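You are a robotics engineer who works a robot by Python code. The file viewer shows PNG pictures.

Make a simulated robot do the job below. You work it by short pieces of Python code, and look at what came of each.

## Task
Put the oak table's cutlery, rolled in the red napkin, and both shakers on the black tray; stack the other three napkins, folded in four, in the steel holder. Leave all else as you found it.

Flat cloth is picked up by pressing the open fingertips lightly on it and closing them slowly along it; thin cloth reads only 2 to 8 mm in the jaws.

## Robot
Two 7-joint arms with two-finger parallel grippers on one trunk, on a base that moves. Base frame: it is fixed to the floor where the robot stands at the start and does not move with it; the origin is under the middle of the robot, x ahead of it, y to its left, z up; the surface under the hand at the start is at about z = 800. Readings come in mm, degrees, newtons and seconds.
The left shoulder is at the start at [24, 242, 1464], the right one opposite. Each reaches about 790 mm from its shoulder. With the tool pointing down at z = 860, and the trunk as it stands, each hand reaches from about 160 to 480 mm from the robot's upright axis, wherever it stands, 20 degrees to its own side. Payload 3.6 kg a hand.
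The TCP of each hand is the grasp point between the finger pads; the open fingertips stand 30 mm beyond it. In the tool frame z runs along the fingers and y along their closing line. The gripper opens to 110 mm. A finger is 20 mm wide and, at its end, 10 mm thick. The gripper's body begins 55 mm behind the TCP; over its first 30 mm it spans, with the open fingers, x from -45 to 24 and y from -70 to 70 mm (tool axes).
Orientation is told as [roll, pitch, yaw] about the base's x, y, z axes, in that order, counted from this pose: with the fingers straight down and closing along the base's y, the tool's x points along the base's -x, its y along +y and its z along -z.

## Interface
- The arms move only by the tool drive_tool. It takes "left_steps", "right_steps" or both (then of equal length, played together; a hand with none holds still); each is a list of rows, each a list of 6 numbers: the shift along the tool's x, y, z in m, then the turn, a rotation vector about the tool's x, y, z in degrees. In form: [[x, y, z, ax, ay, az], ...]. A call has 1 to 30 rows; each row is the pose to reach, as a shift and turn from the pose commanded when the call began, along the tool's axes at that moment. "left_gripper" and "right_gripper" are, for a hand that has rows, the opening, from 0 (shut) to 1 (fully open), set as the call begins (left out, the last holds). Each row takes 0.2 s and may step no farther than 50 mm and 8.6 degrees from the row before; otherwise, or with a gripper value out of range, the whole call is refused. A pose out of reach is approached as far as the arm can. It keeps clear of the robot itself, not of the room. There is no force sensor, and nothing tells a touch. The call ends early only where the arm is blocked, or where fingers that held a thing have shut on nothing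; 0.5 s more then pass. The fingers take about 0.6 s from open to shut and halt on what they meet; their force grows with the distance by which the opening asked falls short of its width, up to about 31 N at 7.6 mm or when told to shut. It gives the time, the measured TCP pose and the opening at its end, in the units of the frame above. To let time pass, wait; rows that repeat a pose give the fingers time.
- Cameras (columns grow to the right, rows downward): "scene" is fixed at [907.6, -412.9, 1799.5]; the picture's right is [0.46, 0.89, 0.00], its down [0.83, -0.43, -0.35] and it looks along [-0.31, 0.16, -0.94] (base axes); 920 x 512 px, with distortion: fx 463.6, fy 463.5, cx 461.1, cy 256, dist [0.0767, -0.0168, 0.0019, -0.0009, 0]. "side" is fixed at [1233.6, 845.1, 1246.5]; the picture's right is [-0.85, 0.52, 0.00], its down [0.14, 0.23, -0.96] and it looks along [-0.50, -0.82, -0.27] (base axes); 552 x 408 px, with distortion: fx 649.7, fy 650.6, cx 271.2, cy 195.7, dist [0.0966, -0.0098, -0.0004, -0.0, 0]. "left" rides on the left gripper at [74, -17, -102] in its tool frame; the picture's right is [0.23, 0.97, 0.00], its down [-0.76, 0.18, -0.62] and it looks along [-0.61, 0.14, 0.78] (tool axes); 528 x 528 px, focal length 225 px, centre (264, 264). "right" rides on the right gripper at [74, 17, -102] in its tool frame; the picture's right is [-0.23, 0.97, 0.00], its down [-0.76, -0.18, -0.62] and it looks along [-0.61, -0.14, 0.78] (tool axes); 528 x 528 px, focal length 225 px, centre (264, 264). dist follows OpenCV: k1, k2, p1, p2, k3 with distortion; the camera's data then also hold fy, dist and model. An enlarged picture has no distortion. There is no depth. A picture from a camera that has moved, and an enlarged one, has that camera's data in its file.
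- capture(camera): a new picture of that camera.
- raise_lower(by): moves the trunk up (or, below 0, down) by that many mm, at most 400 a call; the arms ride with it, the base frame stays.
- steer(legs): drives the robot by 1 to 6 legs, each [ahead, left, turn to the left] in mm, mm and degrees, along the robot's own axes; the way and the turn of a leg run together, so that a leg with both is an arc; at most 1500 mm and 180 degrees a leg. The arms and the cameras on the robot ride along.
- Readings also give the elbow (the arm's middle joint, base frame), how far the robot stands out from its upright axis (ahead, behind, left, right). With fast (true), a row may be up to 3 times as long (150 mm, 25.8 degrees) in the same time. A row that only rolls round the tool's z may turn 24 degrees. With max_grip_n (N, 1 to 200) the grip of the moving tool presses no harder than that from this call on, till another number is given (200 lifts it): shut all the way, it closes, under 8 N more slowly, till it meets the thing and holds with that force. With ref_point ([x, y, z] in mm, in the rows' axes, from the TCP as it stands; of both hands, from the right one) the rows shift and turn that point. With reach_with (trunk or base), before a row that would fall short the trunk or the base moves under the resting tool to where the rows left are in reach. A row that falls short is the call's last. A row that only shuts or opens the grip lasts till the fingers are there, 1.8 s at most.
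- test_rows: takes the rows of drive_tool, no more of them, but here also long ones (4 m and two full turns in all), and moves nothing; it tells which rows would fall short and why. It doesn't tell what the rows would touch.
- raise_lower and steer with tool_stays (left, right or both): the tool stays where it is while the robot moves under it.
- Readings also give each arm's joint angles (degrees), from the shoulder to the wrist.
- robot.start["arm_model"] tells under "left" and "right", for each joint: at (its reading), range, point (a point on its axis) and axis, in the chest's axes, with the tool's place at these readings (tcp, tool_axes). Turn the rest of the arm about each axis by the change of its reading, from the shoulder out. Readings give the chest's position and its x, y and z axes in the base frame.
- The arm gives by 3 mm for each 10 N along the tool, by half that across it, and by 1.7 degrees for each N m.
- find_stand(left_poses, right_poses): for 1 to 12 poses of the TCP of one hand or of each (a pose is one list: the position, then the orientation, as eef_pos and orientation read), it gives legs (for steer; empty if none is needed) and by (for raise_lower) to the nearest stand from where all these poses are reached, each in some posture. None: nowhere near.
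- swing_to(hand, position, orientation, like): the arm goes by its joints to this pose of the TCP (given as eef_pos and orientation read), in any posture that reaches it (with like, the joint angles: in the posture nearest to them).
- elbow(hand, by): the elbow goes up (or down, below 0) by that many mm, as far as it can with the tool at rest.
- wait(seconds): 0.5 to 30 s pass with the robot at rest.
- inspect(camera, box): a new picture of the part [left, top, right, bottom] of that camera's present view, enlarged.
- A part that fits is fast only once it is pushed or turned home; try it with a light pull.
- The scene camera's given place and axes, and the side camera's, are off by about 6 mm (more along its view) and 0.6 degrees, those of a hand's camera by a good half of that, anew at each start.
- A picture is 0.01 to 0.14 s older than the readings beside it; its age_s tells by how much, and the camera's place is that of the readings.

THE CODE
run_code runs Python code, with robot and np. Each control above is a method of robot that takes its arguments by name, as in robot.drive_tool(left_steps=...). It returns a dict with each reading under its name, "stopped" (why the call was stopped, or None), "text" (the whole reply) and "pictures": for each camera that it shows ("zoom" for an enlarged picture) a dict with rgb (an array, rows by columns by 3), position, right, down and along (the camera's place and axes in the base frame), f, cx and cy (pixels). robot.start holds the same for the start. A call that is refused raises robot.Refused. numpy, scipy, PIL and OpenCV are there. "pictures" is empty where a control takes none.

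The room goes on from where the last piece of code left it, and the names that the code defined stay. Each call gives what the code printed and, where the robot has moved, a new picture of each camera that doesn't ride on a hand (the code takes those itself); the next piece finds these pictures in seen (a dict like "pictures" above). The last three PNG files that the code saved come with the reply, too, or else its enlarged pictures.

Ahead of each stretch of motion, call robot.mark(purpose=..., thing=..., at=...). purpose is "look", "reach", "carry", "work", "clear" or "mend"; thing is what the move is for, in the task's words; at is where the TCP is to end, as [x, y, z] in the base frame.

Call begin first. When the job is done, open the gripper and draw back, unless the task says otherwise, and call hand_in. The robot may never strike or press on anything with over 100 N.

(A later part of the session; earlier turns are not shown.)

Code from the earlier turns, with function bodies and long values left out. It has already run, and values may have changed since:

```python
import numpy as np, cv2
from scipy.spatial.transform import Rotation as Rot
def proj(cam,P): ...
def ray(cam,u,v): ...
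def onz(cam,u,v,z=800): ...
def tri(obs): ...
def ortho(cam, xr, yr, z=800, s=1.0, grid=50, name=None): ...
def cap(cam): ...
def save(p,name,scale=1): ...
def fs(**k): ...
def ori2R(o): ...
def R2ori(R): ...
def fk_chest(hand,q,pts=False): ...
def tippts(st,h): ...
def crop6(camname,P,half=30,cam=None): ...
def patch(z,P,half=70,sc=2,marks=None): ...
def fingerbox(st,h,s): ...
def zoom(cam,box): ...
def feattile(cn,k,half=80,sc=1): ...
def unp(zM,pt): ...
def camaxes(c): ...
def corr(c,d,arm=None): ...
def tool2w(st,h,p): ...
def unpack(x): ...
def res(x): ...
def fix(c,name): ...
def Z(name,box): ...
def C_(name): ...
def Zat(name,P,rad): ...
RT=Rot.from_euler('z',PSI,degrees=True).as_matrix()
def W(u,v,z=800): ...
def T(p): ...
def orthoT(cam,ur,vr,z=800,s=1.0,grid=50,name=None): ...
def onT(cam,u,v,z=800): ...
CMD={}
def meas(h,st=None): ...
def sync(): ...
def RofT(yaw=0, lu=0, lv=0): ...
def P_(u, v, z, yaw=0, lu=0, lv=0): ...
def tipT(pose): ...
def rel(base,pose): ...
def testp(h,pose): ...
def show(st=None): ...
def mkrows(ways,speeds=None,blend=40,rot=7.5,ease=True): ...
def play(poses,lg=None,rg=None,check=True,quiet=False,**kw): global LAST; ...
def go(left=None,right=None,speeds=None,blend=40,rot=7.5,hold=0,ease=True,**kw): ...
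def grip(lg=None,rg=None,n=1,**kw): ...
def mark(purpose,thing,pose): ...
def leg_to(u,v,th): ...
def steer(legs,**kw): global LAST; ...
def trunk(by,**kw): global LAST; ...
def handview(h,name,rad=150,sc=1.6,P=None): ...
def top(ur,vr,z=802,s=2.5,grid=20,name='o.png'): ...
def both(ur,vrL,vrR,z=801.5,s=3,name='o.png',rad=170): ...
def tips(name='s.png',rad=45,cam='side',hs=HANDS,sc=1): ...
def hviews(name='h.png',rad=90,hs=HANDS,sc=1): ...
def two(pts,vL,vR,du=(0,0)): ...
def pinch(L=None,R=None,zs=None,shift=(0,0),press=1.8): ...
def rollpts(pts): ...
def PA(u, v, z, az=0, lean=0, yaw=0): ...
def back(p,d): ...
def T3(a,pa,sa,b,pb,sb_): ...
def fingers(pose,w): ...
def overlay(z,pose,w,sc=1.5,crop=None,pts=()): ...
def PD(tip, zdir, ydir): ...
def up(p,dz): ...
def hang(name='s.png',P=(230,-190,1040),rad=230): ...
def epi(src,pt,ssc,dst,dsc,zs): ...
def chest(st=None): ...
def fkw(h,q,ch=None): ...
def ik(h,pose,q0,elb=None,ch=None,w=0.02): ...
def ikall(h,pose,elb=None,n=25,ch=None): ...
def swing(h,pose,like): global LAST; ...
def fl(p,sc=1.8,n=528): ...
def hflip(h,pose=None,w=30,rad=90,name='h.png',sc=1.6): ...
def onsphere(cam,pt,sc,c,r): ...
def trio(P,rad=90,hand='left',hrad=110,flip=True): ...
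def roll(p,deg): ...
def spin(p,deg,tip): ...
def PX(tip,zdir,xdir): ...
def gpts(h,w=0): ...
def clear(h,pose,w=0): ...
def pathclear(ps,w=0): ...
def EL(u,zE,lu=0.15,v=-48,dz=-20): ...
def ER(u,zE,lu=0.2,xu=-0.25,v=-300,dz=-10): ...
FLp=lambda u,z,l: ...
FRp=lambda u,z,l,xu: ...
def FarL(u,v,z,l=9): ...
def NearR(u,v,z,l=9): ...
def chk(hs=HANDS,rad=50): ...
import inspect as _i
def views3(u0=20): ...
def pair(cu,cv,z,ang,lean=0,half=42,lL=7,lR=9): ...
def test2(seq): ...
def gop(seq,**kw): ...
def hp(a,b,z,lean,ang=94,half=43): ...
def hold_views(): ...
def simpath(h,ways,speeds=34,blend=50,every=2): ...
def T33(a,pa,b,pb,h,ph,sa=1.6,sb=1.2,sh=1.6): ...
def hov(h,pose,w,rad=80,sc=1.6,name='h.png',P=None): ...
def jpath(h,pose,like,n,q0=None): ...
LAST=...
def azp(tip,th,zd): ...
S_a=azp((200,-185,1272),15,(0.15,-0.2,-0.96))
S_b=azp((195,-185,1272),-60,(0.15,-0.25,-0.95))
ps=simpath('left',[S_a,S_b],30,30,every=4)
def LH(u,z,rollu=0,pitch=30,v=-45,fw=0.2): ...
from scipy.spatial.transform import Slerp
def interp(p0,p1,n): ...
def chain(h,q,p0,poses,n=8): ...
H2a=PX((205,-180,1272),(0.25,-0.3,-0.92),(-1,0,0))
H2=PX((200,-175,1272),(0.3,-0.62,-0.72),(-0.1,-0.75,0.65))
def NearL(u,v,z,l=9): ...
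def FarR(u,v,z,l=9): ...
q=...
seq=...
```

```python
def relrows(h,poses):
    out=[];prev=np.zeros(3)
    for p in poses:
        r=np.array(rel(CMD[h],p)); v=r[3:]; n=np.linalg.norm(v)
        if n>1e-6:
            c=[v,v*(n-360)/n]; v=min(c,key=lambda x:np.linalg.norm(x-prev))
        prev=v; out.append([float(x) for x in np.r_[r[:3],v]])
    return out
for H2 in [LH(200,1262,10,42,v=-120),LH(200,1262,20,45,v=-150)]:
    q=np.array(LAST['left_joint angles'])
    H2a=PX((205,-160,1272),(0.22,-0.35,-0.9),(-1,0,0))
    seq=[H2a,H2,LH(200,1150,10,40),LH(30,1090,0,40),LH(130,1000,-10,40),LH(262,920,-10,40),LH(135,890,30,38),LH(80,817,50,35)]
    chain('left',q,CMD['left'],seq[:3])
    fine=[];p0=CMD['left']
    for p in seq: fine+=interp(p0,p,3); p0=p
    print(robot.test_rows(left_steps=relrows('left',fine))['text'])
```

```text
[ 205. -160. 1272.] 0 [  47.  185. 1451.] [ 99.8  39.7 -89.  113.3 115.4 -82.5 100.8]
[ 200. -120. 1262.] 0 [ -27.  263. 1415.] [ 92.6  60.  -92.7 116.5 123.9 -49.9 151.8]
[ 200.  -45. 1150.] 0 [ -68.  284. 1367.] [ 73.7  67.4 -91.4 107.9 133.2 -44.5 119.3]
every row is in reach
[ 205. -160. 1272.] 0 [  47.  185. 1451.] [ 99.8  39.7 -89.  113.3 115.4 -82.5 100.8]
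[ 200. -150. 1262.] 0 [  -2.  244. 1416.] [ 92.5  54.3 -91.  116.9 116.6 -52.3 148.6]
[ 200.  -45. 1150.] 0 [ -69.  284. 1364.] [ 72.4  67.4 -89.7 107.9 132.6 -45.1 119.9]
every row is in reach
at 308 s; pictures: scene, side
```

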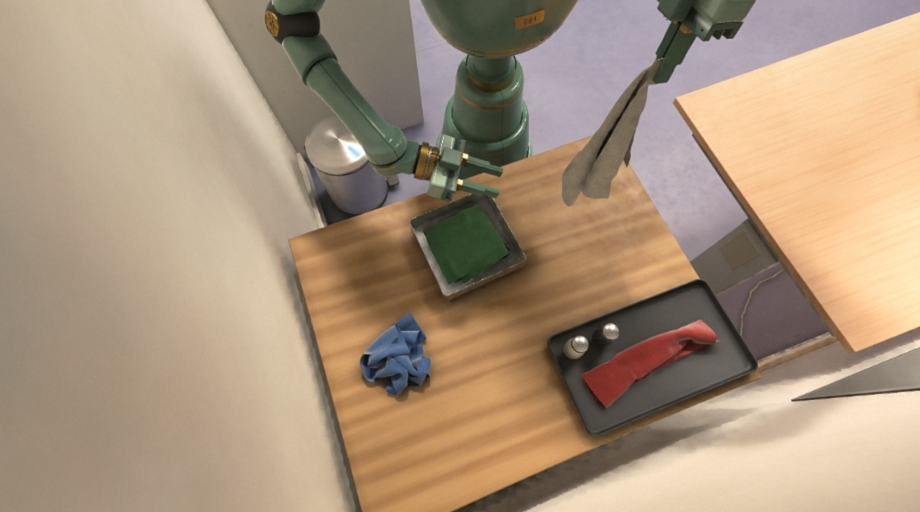

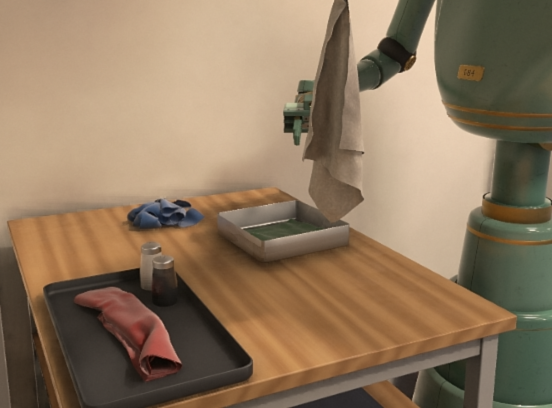

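```python
src=_i.getsource(mkrows).replace("sum([rel(CMD[h],ways[h][i]) for h in hs],[])","sum([relrows(h,ways[h])[i] for h in hs],[])"); exec(src)
src=_i.getsource(play).replace("[rel(CMD[h],p) for p in poses[h][a:a+30]]","relrows(h,poses[h][a:a+30])"); exec(src)
H2=LH(200,1268,12,44,v=-150); H2a=PX((203,-168,1272),(0.22,-0.33,-0.92),(-1,0,0))
mark('work','white napkin',H2)
go(left=[H2a,H2],speeds=30,rot=8,blend=60)
LAST=robot.wait(seconds=3)
a,b,h1=trio((200,-165,1030),130,hand='right',hrad=120)
```

```text
t 313.8 stopped None
left tip [ 200.  -149.9 1268.9] cmd [ 200. -150. 1268.] ori [-16.8, 44.7, 76.5] open 1.9 elb [  -5.  246. 1427.] q [96.1, 54.7, -94.6, 117.1, 118.8, -49.5, 158.1]
right tip [ 148.4 -384.7 1015.6] cmd [ 150. -385. 1015.] ori [0.1, -75.5, 52.7] open 35.9 elb [-230. -645. 1149.] q [-10.6, 34.1, -15.2, 100.9, 120.5, -45.0, -77.1]
base [-233. -235.] 0.4 chest [-226. -235. 1412.] bow 1.1 [-525.0, 238.0]
at 317 s; pictures: scene, side, s.png, o.png, h.png
```

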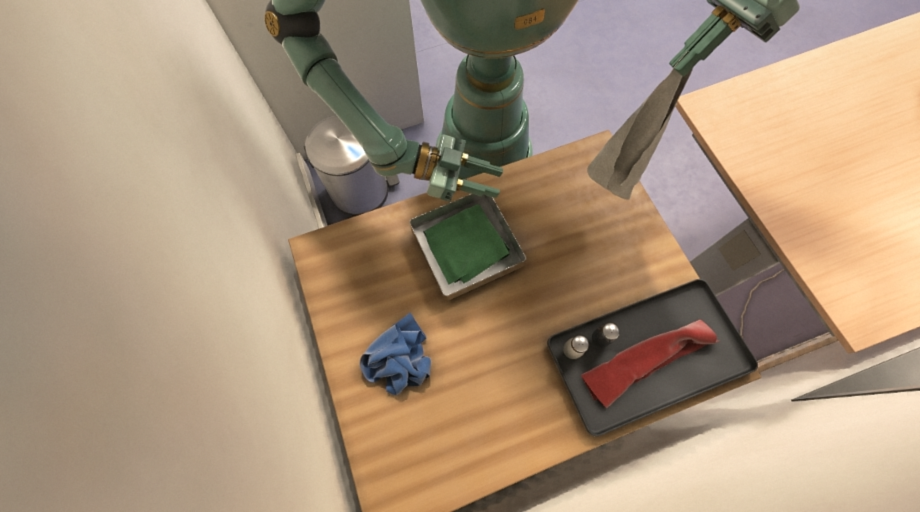

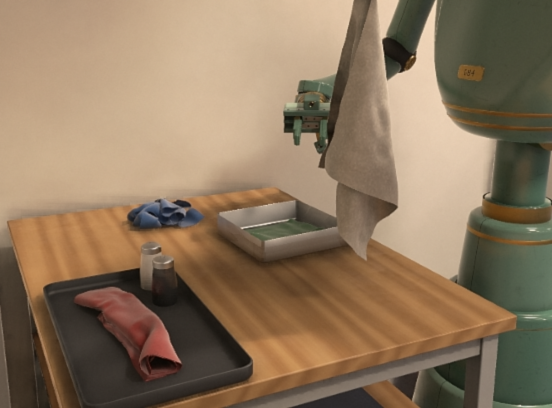

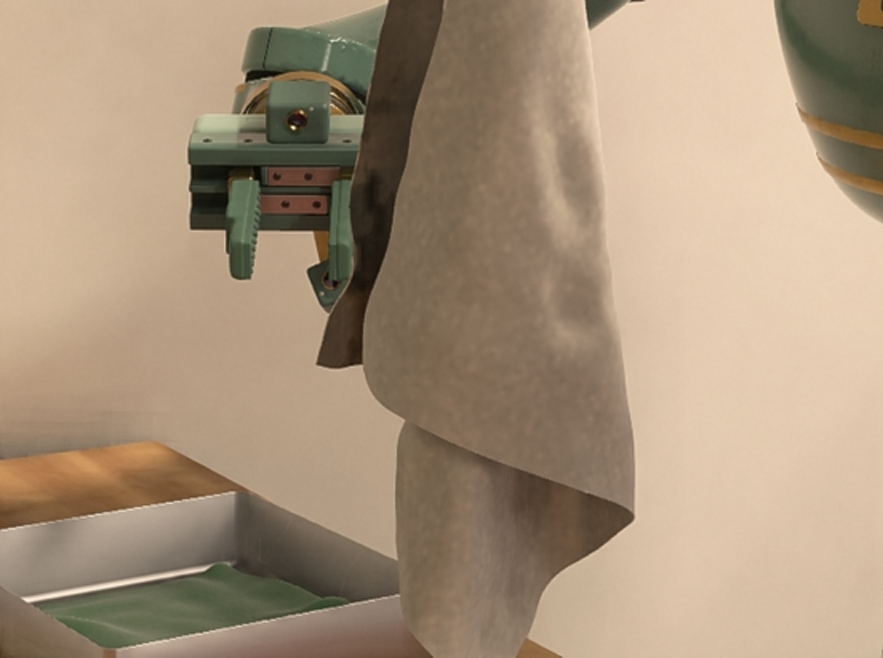

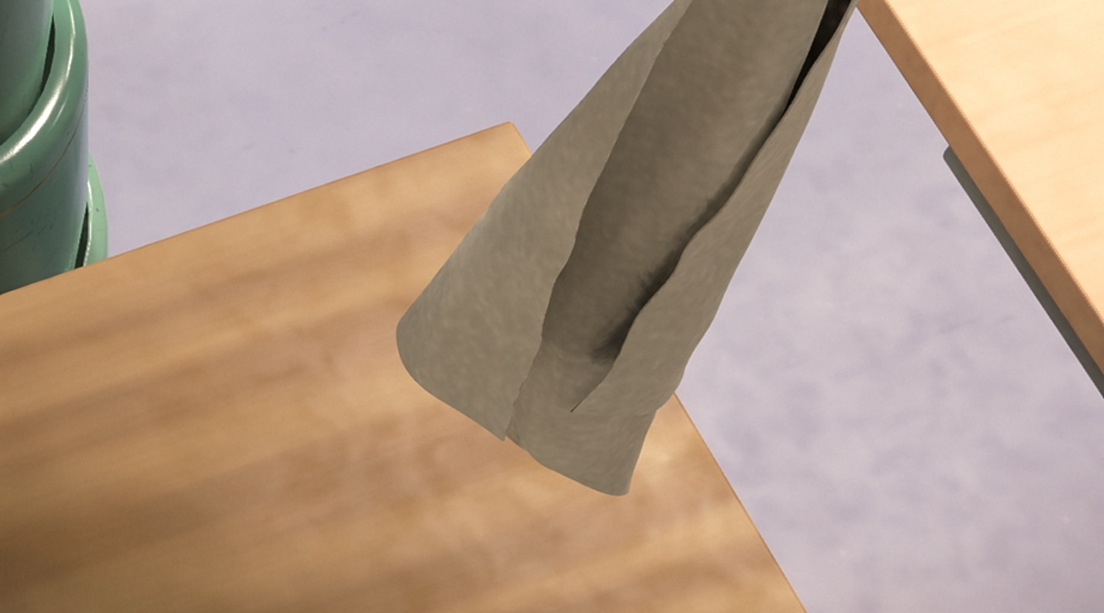

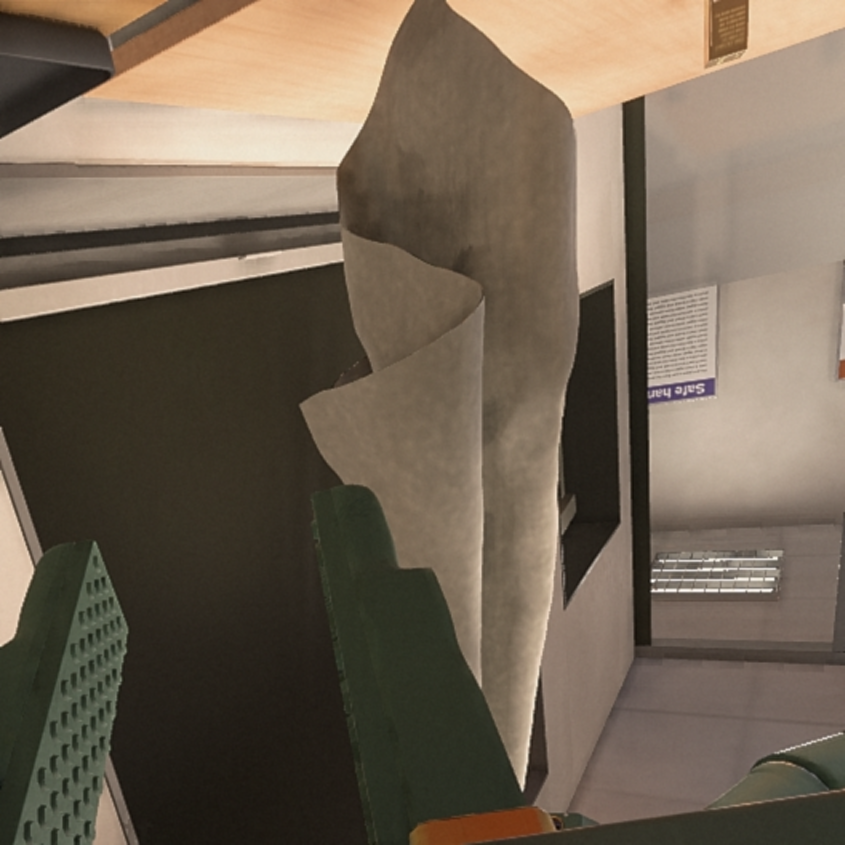

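```python
print('S1',T33(a,(317,364),b,(505,440),h1,(300,404)))
print('fold',T3(b,(399,350),1.2,h1,(484,295),1.6))
print(epi(b,(450,408),1.2,h1,1.6,[980,990,1000,1010]))
print('S2',epi(b,(571,411),1.2,h1,1.6,[1000,1010,1020,1030,1040]))
m=meas('left'); tp=m[0]+30*m[1][:,2]
b2=Zat('scene',tp-np.array([0,0,60]),80); save(b2,'o.png',1.3)
h2=handview('left','h.png',rad=150,sc=1.6)
```

```text
S1 ((array([ 236.1, -198.8, 1013.4]), 1.2), (array([ 232.9, -204.8, 1011.1]), 0.8), (array([ 235.2, -198. , 1012.2]), 0.8))
fold (array([ 166.6, -197.2,  983.1]), 7.8)
[(980, [203.0, -193.0], [369.0, 299.0]), (990, [207.0, -198.0], [357.0, 332.0]), (1000, [211.0, -203.0], [345.0, 365.0]), (1010, [215.0, -209.0], [333.0, 397.0])]
S2 [(1000, [228.0, -163.0], [351.0, 356.0]), (1010, [232.0, -169.0], [341.0, 384.0]), (1020, [236.0, -174.0], [331.0, 412.0]), (1030, [239.0, -180.0], [321.0, 440.0]), (1040, [243.0, -186.0], [311.0, 467.0])]
at 317 s; pictures: o.png, h.png
```

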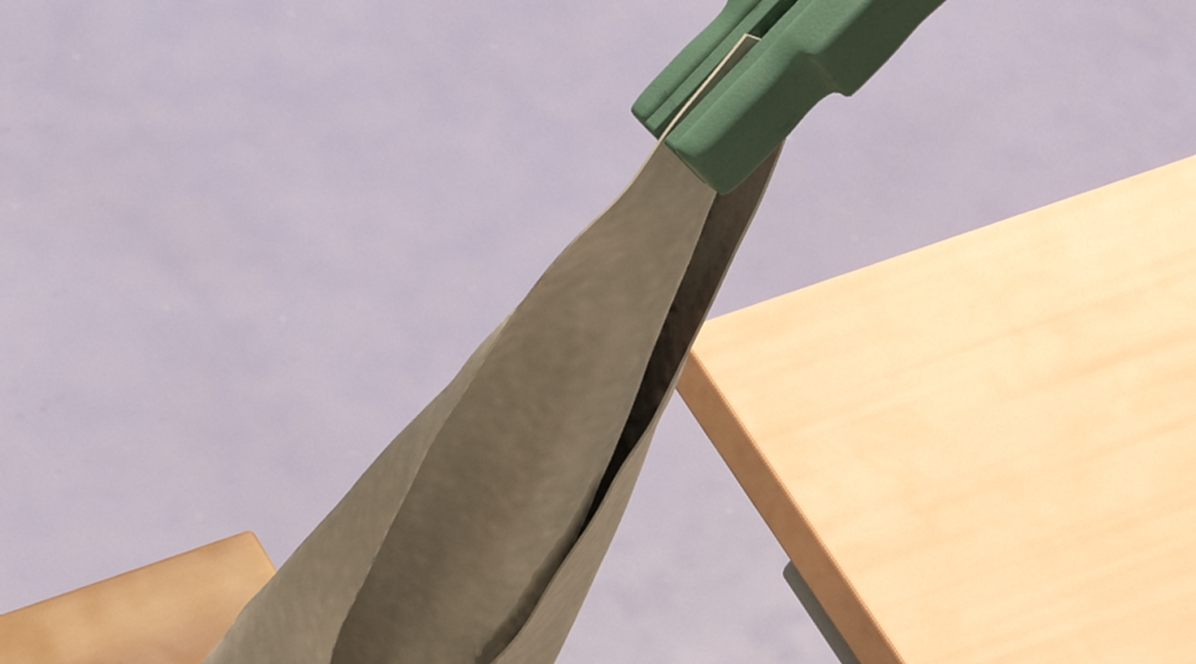

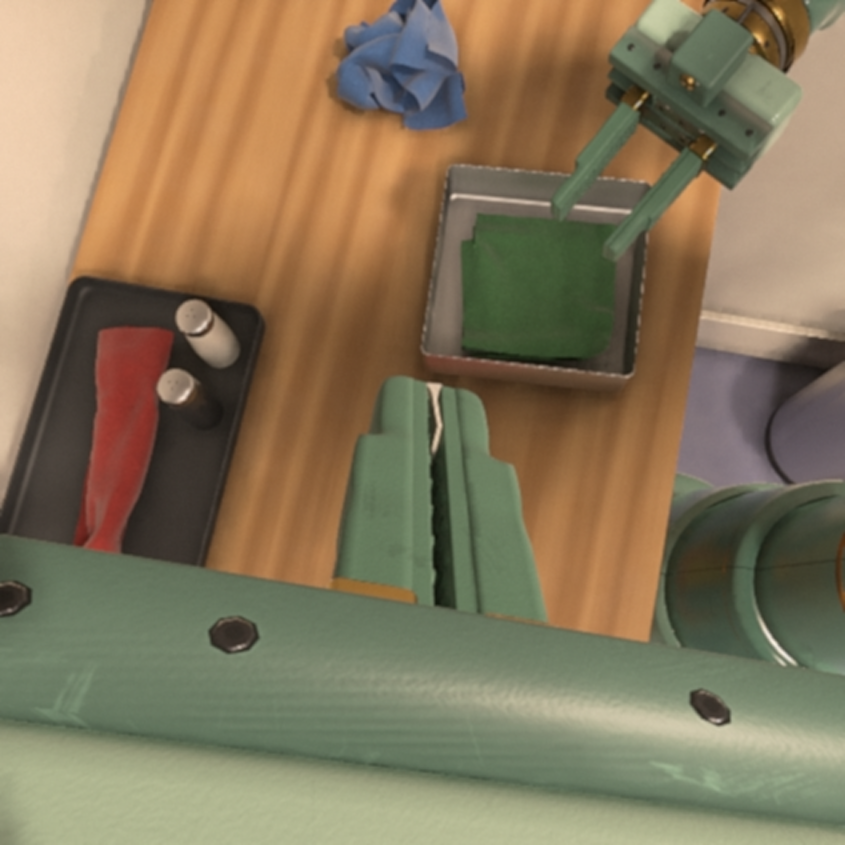

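```python
for ang,tip in[(-90,(150,-150,1275)),(-100,(140,-150,1275)),(-100,(170,-120,1275))]:
    q=np.array(LAST['left_joint angles']); p=spin(CMD['left'],ang,tip); print(ang,testp('left',p)[:200]); chain('left',q,CMD['left'],[p,LH(180,1150,10,40)])
q=np.array(LAST['right_joint angles'])
chain('right',q,CMD['right'],[PX((115,-270,1020),(0,1,0),(0,0,-1)),PX((115,-170,1020),(0,1,0),(0,0,-1)),PX((200,-297,1150),(0.15,0.35,-0.92),(0,-1,0))])
```

```text
-90 left hand would fall short: row 1 (row 1: joint 5 at its end (1 is at the shoulder); short by 11.0 mm and 31.0 degrees; another posture of the arm reaches the last pose; with reach_with the robot look
[ 150. -150. 1275.] 57.5 [  80.  125. 1369.] [  81.    26.9  -71.9   86.2  162.  -126.7  112.5]
[ 180.  -45. 1150.] 38.2 [-107.  277. 1288.] [ 32.8  63.  -41.6 112.5 119.1 -63.2 135.7]
-100 left hand would fall short: row 1 (row 1: joint 5 at its end (1 is at the shoulder); short by 16.0 mm and 40.0 degrees; another posture of the arm reaches the last pose; with reach_with the robot look
[ 140. -150. 1275.] 68.8 [  85.  119. 1389.] [  85.7   25.8  -79.    88.2  162.  -125.5  103.9]
[ 180.  -45. 1150.] 50.2 [-108.  274. 1279.] [ 30.3  61.6 -38.  112.5 118.5 -65.5 136.9]
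-100 left hand would fall short: row 1 (row 1: joint 5 at its end (1 is at the shoulder); short by 6.0 mm and 43.0 degrees; another posture of the arm reaches the last pose; with reach_with the robot looks
[ 170. -120. 1275.] 76.0 [  82.  126. 1397.] [  87.4   27.4  -80.7   82.8  162.  -128.8   98.7]
[ 180.  -45. 1150.] 58.1 [-109.  273. 1279.] [ 30.2  61.6 -37.9 112.5 118.4 -65.6 136.9]
[ 115. -270. 1020.] 0 [-140. -579. 1123.] [  8.8  21.9 -28.9  77.  143.3 -81.8 -83.2]
[ 115. -170. 1020.] 0 [-128. -519. 1111.] [ 11.1  10.8 -33.8  74.5 131.9 -72.2 -84.5]
[ 200. -297. 1150.] 0 [  35. -617. 1267.] [  56.8   31.4  -58.3  110.6   99.2 -105.9    8.7]
at 317 s; pictures: scene, side
```

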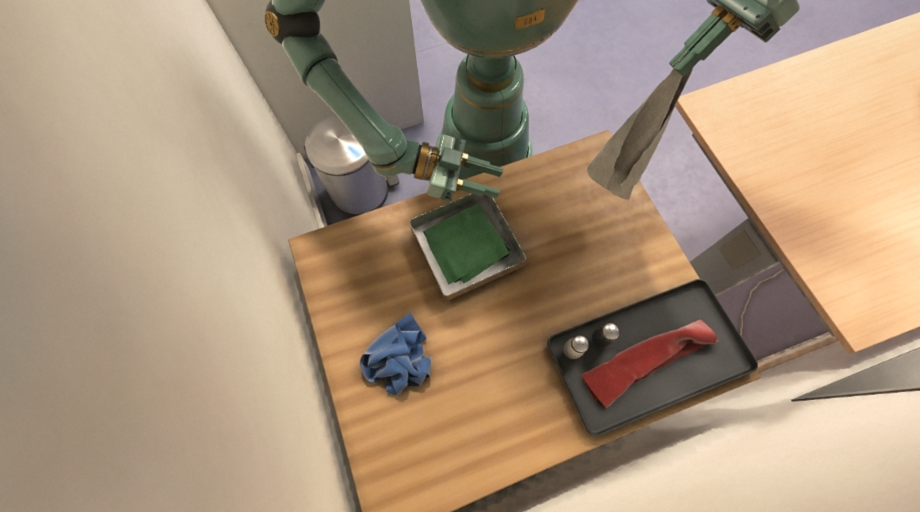

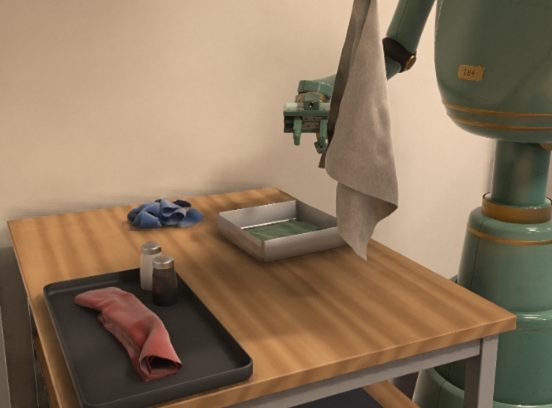

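```python
p0=CMD['left']; R=p0[1]@Rot.from_euler('y',-24,degrees=True).as_matrix()
print((RT.T@p0[1]).round(2)); print((RT.T@R).round(2))
H3=spin((p0[0],R),-52,(175,-150,1278)); print((RT.T@H3[1]).round(2))
q=np.array(LAST['left_joint angles']); chain('left',q,CMD['left'],[H3,LH(180,1150,10,40)])
t=testp('left',H3); print(t)
if 'every' in t and (RT.T@R)[2,2]<-0.85:
    mark('work','white napkin',H3)
    go(left=[H3],speeds=20,rot=6.5)
    LAST=robot.wait(seconds=3)
    a,b,h1=trio((170,-175,1020),110,hand='right',hrad=110)
```

```text
[[-0.1  -0.98  0.2 ]
 [-0.71 -0.07 -0.71]
 [ 0.7  -0.21 -0.68]]
[[-0.01 -0.98  0.22]
 [-0.93 -0.07 -0.36]
 [ 0.36 -0.21 -0.91]]
[[-0.74 -0.66 -0.15]
 [-0.57  0.73 -0.39]
 [ 0.36 -0.21 -0.91]]
[ 175. -150. 1278.] 0 [  50.  179. 1462.] [102.5  38.3 -92.9 101.3 144.9 -90.4 127.3]
[ 180.  -45. 1150.] 0 [ -81.  291. 1372.] [ 74.6  70.2 -93.6 112.5 131.2 -42.1 119.9]
every row is in reach
t 319.8 stopped None
left tip [ 175.  -149.9 1278.2] cmd [ 175. -150. 1278.] ori [-12.7, 21.5, 31.8] open 1.9 elb [  50.  179. 1462.] q [102.6, 38.3, -93.0, 101.4, 145.0, -90.4, 127.6]
right tip [ 148.4 -384.6 1015.6] cmd [ 150. -385. 1015.] ori [0.1, -75.5, 52.7] open 35.9 elb [-230. -645. 1148.] q [-10.6, 34.1, -15.2, 100.9, 120.5, -45.0, -77.0]
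base [-233. -235.] 0.4 chest [-226. -235. 1412.] bow 1.1 [-525.0, 238.0]
at 323 s; pictures: scene, side, s.png, o.png, h.png
```

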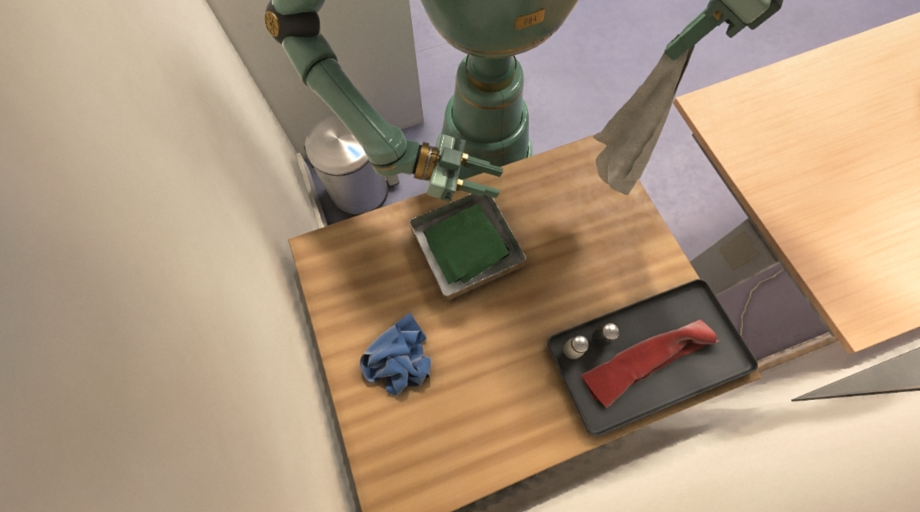

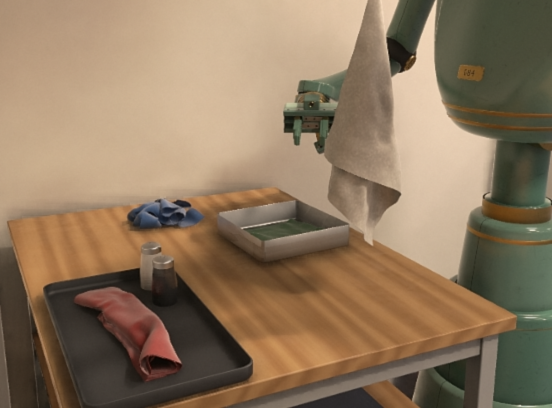

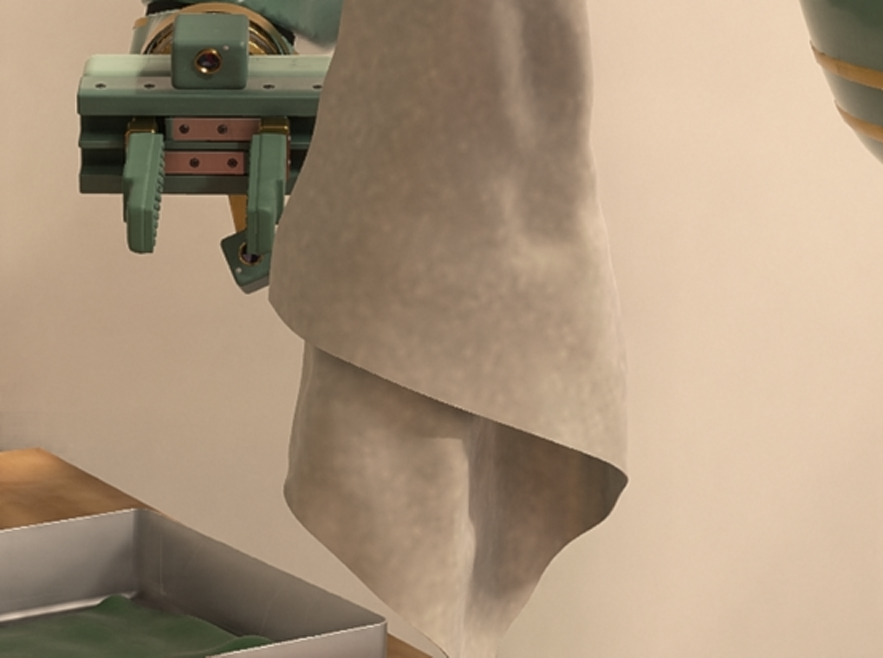

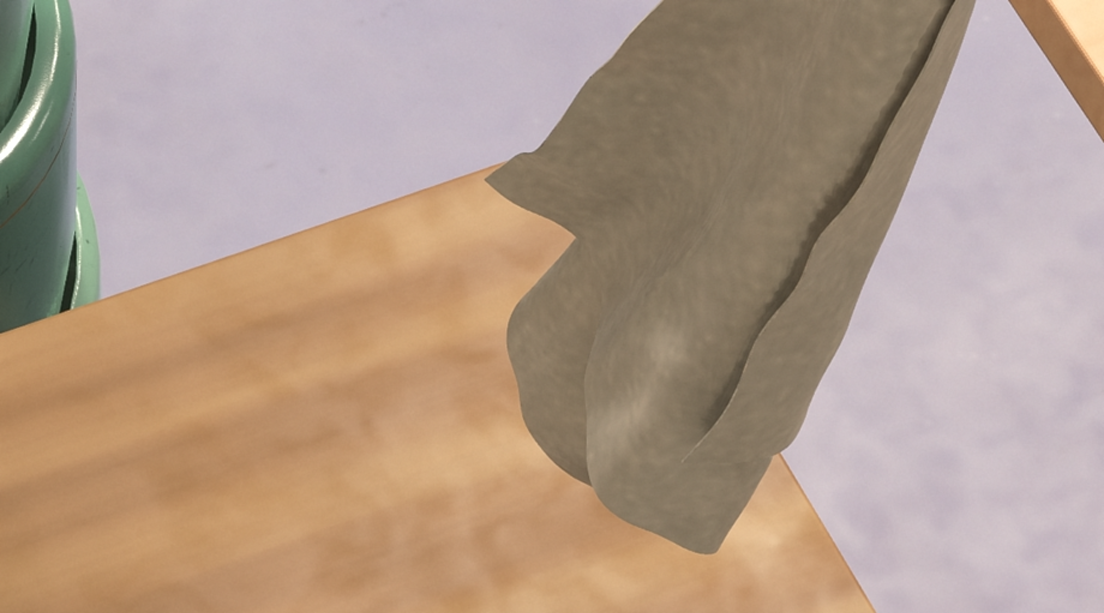

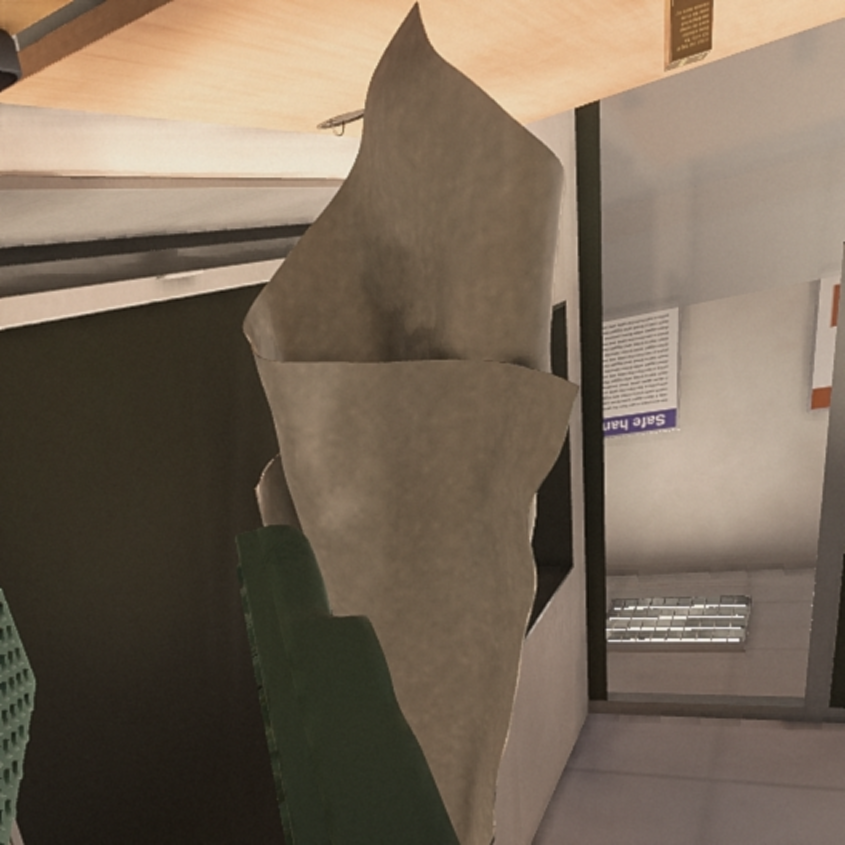

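```python
def along(b,pb,sb,h,poly,sh,zr):
    best=None; poly=np.array(poly,float)
    for z in np.arange(*zr,0.5):
        P=onz(b,(pb[0]+.5)/sb-.5,(pb[1]+.5)/sb-.5,z); q=(proj(h,P)+.5)*sh-.5
        for i in range(len(poly)-1):
            d=poly[i+1]-poly[i]; t=np.clip((q-poly[i])@d/(d@d),0,1); e=np.linalg.norm(poly[i]+t*d-q)
            if best is None or e<best[0]: best=(e,T(P).round(1))
    return best[1],round(best[0],1)
print('S1',T3(b,(485,180),1.2,h1,(578,385),1.6))
low=[(578,385),(520,366),(490,361),(420,360),(350,362),(275,360)]
for p in[(510,200),(545,218),(575,237)]: print('low',along(b,p,1.2,h1,low,1.6,(980,1060)))
upl=[(578,385),(560,445),(538,492),(531,545),(535,600),(520,700)]
for p in[(520,154),(545,145),(590,78),(660,3)]: print('up',along(b,p,1.2,h1,upl,1.6,(1000,1150)))
print('S2',T3(b,(683,461),1.2,a,(270,300),1.6),T3(b,(683,461),1.2,h1,(256,490),1.6))
```

```text
S1 (array([ 121.1, -172.1, 1016.7]), 0.6)
low (array([ 128.2, -166.5, 1014. ]), np.float64(0.5))
low (array([ 136.7, -158.1, 1011.5]), np.float64(0.3))
low (array([ 144.9, -151.2, 1009. ]), np.float64(0.3))
up (array([ 133.7, -177.1, 1050. ]), np.float64(0.1))
up (array([ 135.4, -170.8, 1053.5]), np.float64(0.1))
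up (array([ 137.6, -168.1, 1086.5]), np.float64(0.2))
up (array([ 144.9, -163.8, 1126. ]), np.float64(0.3))
S2 (array([ 237.7, -174. , 1036.6]), 0.1) (array([ 238.4, -174.6, 1036.9]), 0.8)
at 323 s; pictures: none, as the robot has not moved
```

```python
GR=PX((140.5,-160,1021),(0.56,0.80,-0.2),(-0.25,0.05,-0.96))
mark('reach','white napkin',GR)
print(testp('right',GR))
go(right=[back(GR,100),back(GR,48)],speeds=[34,18],blend=40,rg=36)
h1=hov('right',GR,36)
b=Zat('scene',W(130,-168,1020),55); save(overlay(b,GR,36,1.2),'o.png')
```

```text
every row is in reach
t 325.1 stopped None
left tip [ 174.9 -149.8 1278.2] cmd [ 175. -150. 1278.] ori [-12.8, 21.5, 31.9] open 1.9 elb [  50.  179. 1462.] q [102.6, 38.4, -93.0, 101.4, 145.0, -90.3, 127.7]
right tip [ 112.3 -198.5 1031.2] cmd [ 113.5 -198.5 1030.6] ori [49.2, -72.3, -1.3] open 35.9 elb [-246. -540. 1108.] q [-11.2, 14.8, -33.0, 107.9, 71.8, -25.7, -42.0]
base [-233. -235.] 0.4 chest [-226. -235. 1412.] bow 1.1 [-525.0, 238.0]
at 325 s; pictures: scene, side, h.png, o.png
```

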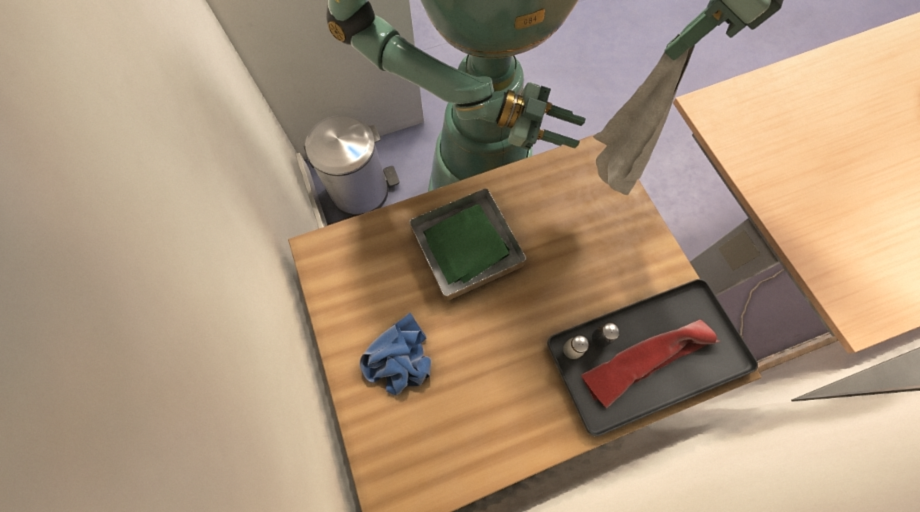

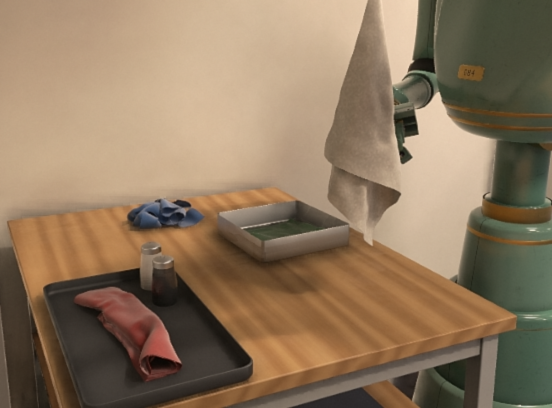

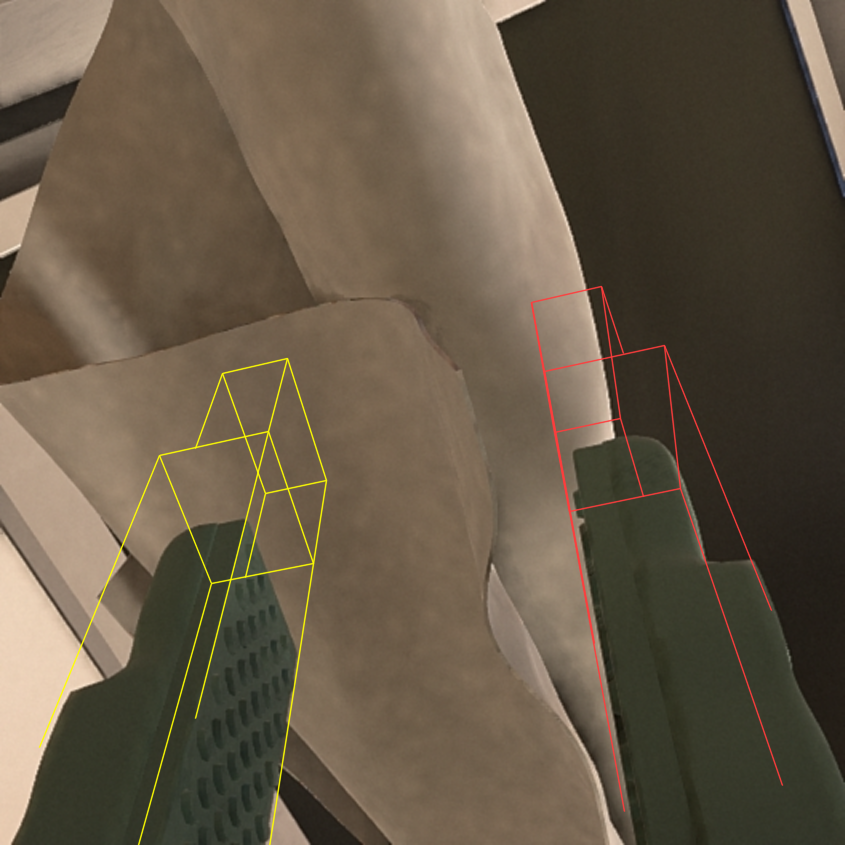

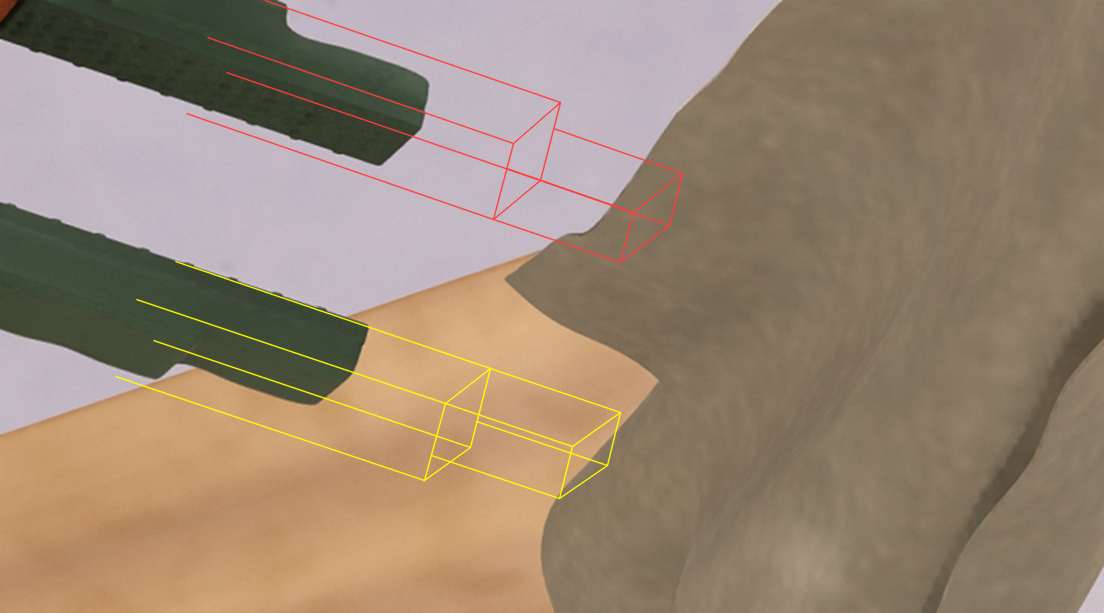

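```python
GR=PX((141.5,-158,1020.5),(0.56,0.80,-0.2),(-0.25,0.05,-0.96))
go(right=[GR],speeds=14,quiet=True)
a1=Z('right',[190,150,330,290])['rgb']
grip(rg=0)
b1=Z('right',[190,150,330,290])['rgb']; save(np.hstack([a1,b1]),'h.png',1.3)
b=Zat('scene',W(135,-165,1022),45); save(b,'o.png',1.1)
```

```text
t 327.0 stopped None
left tip [ 175.  -149.8 1278.1] cmd [ 175. -150. 1278.] ori [-12.8, 21.5, 31.9] open 1.9 elb [  50.  179. 1462.] q [102.6, 38.4, -93.0, 101.4, 145.0, -90.3, 127.7]
right tip [ 140.3 -157.3 1021.3] cmd [ 141.5 -158.  1020.5] ori [49.2, -72.3, -1.3] open 1.9 elb [-219. -498. 1099.] q [-5.8, 7.1, -34.3, 98.9, 69.7, -26.1, -43.2]
base [-233. -235.] 0.4 chest [-226. -235. 1412.] bow 1.1 [-525.0, 238.0]
at 328 s; pictures: scene, side, h.png, o.png
```

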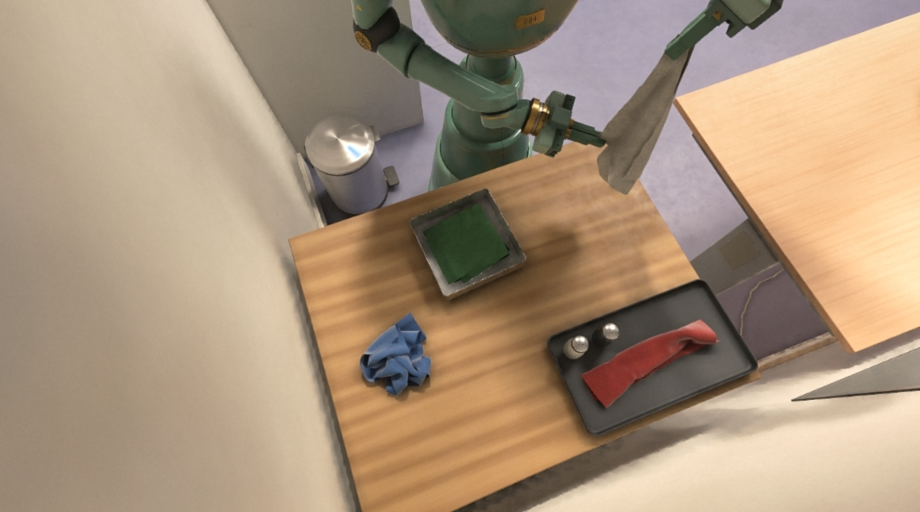

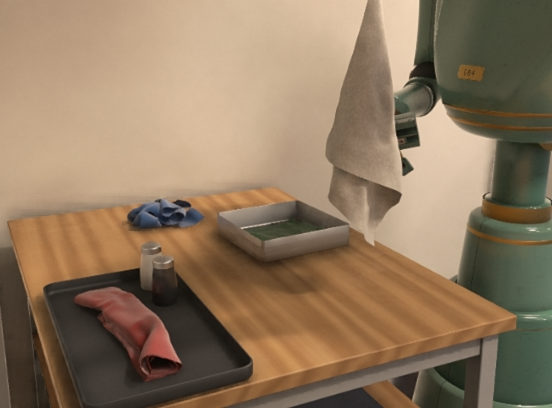

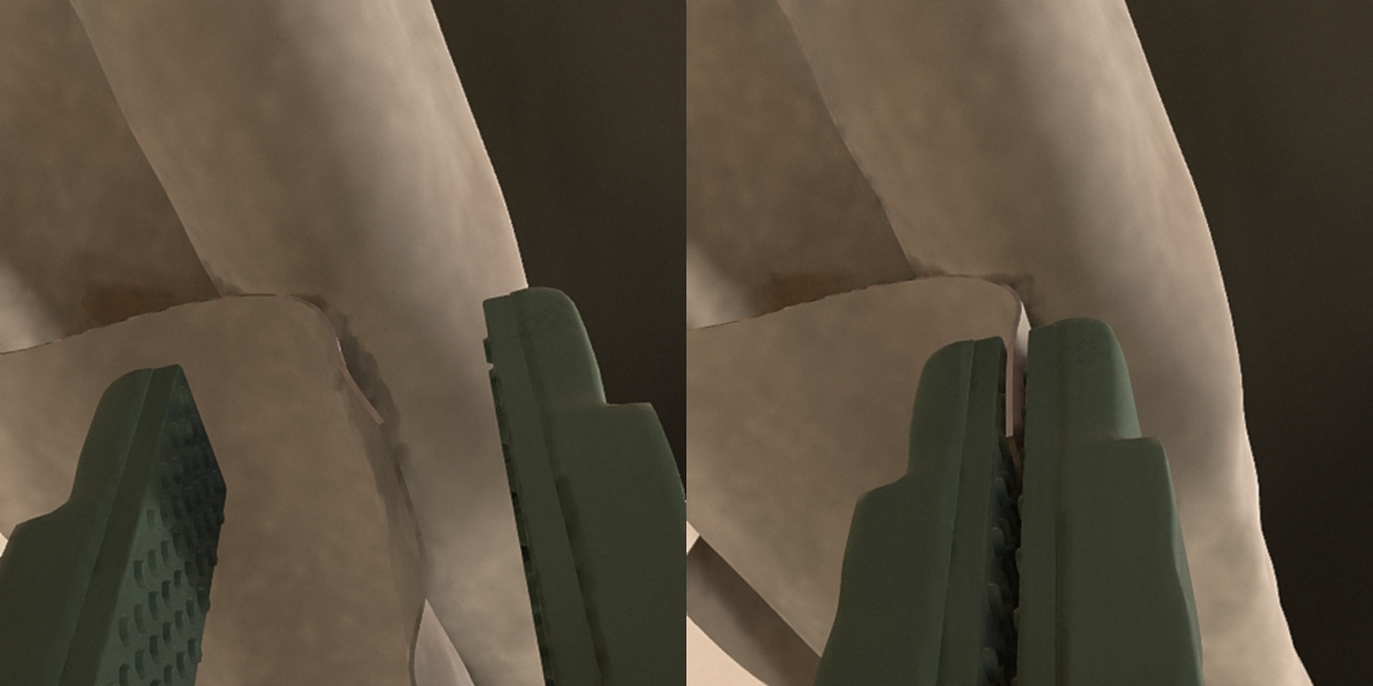

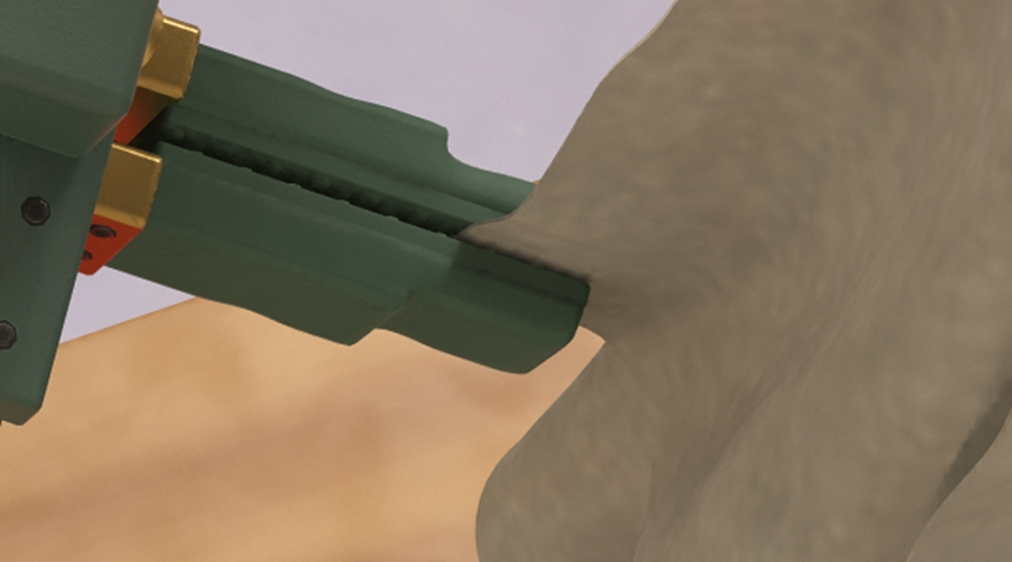

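```python
def RH(u,z,lu=0.15,v=-300,lv=0.3): return PX((u,v,z),(lu,lv,-np.sqrt(1-lu*lu-lv*lv)),(0,-1,0))
wl=[LH(190,1228,15,52,v=-88,fw=0.05),LH(200,1150,5,36,v=-42)]
wr=[PX((172,-268,1068),(0.4,0.62,-0.67),(-0.1,-0.7,-0.7)),RH(200,1140)]
ps=mkrows(dict(left=wl,right=wr),28,60,7.5); pathclear(ps)
print([int(np.linalg.norm(tipT(a)-tipT(b))) for a,b in zip(ps['left'],ps['right'])])
mark('work','white napkin',wr[-1])
play(ps)
LAST=robot.wait(seconds=1.5)
a=Zat('side',W(200,-175,1010),185); b=Zat('scene',W(200,-175,1030),160); save(a,'s.png',1.8); save(b,'o.png',1.3)
hviews(rad=110)
```

```text
left {'table': 361, 'holder': 434, 'shakers': 422, 'wall': 681, 'tip': np.float64(341.7)}
right {'table': 157, 'holder': 141, 'shakers': 326, 'wall': 402, 'tip': np.float64(212.8)}
[253, 241, 233, 229, 227, 226, 227, 229, 233, 240, 251, 258]
t 330.7 stopped None
left tip [ 200.2  -42.3 1150.1] cmd [ 200.  -42. 1150.] ori [-8.3, 54.3, 87.9] open 1.9 elb [ -74.  287. 1363.] q [70.9, 68.0, -90.1, 106.2, 140.6, -43.8, 116.9]
right tip [ 199.3 -299.4 1139.8] cmd [ 200. -300. 1140.] ori [-9.2, -17.1, 87.0] open 1.6 elb [  18. -576. 1216.] q [45.7, 22.5, -44.9, 109.8, 99.2, -126.5, 13.8]
base [-233. -235.] 0.4 chest [-226. -235. 1413.] bow 1.1 [-525.0, 238.0]
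at 333 s; pictures: scene, side, s.png, o.png, h.png
```

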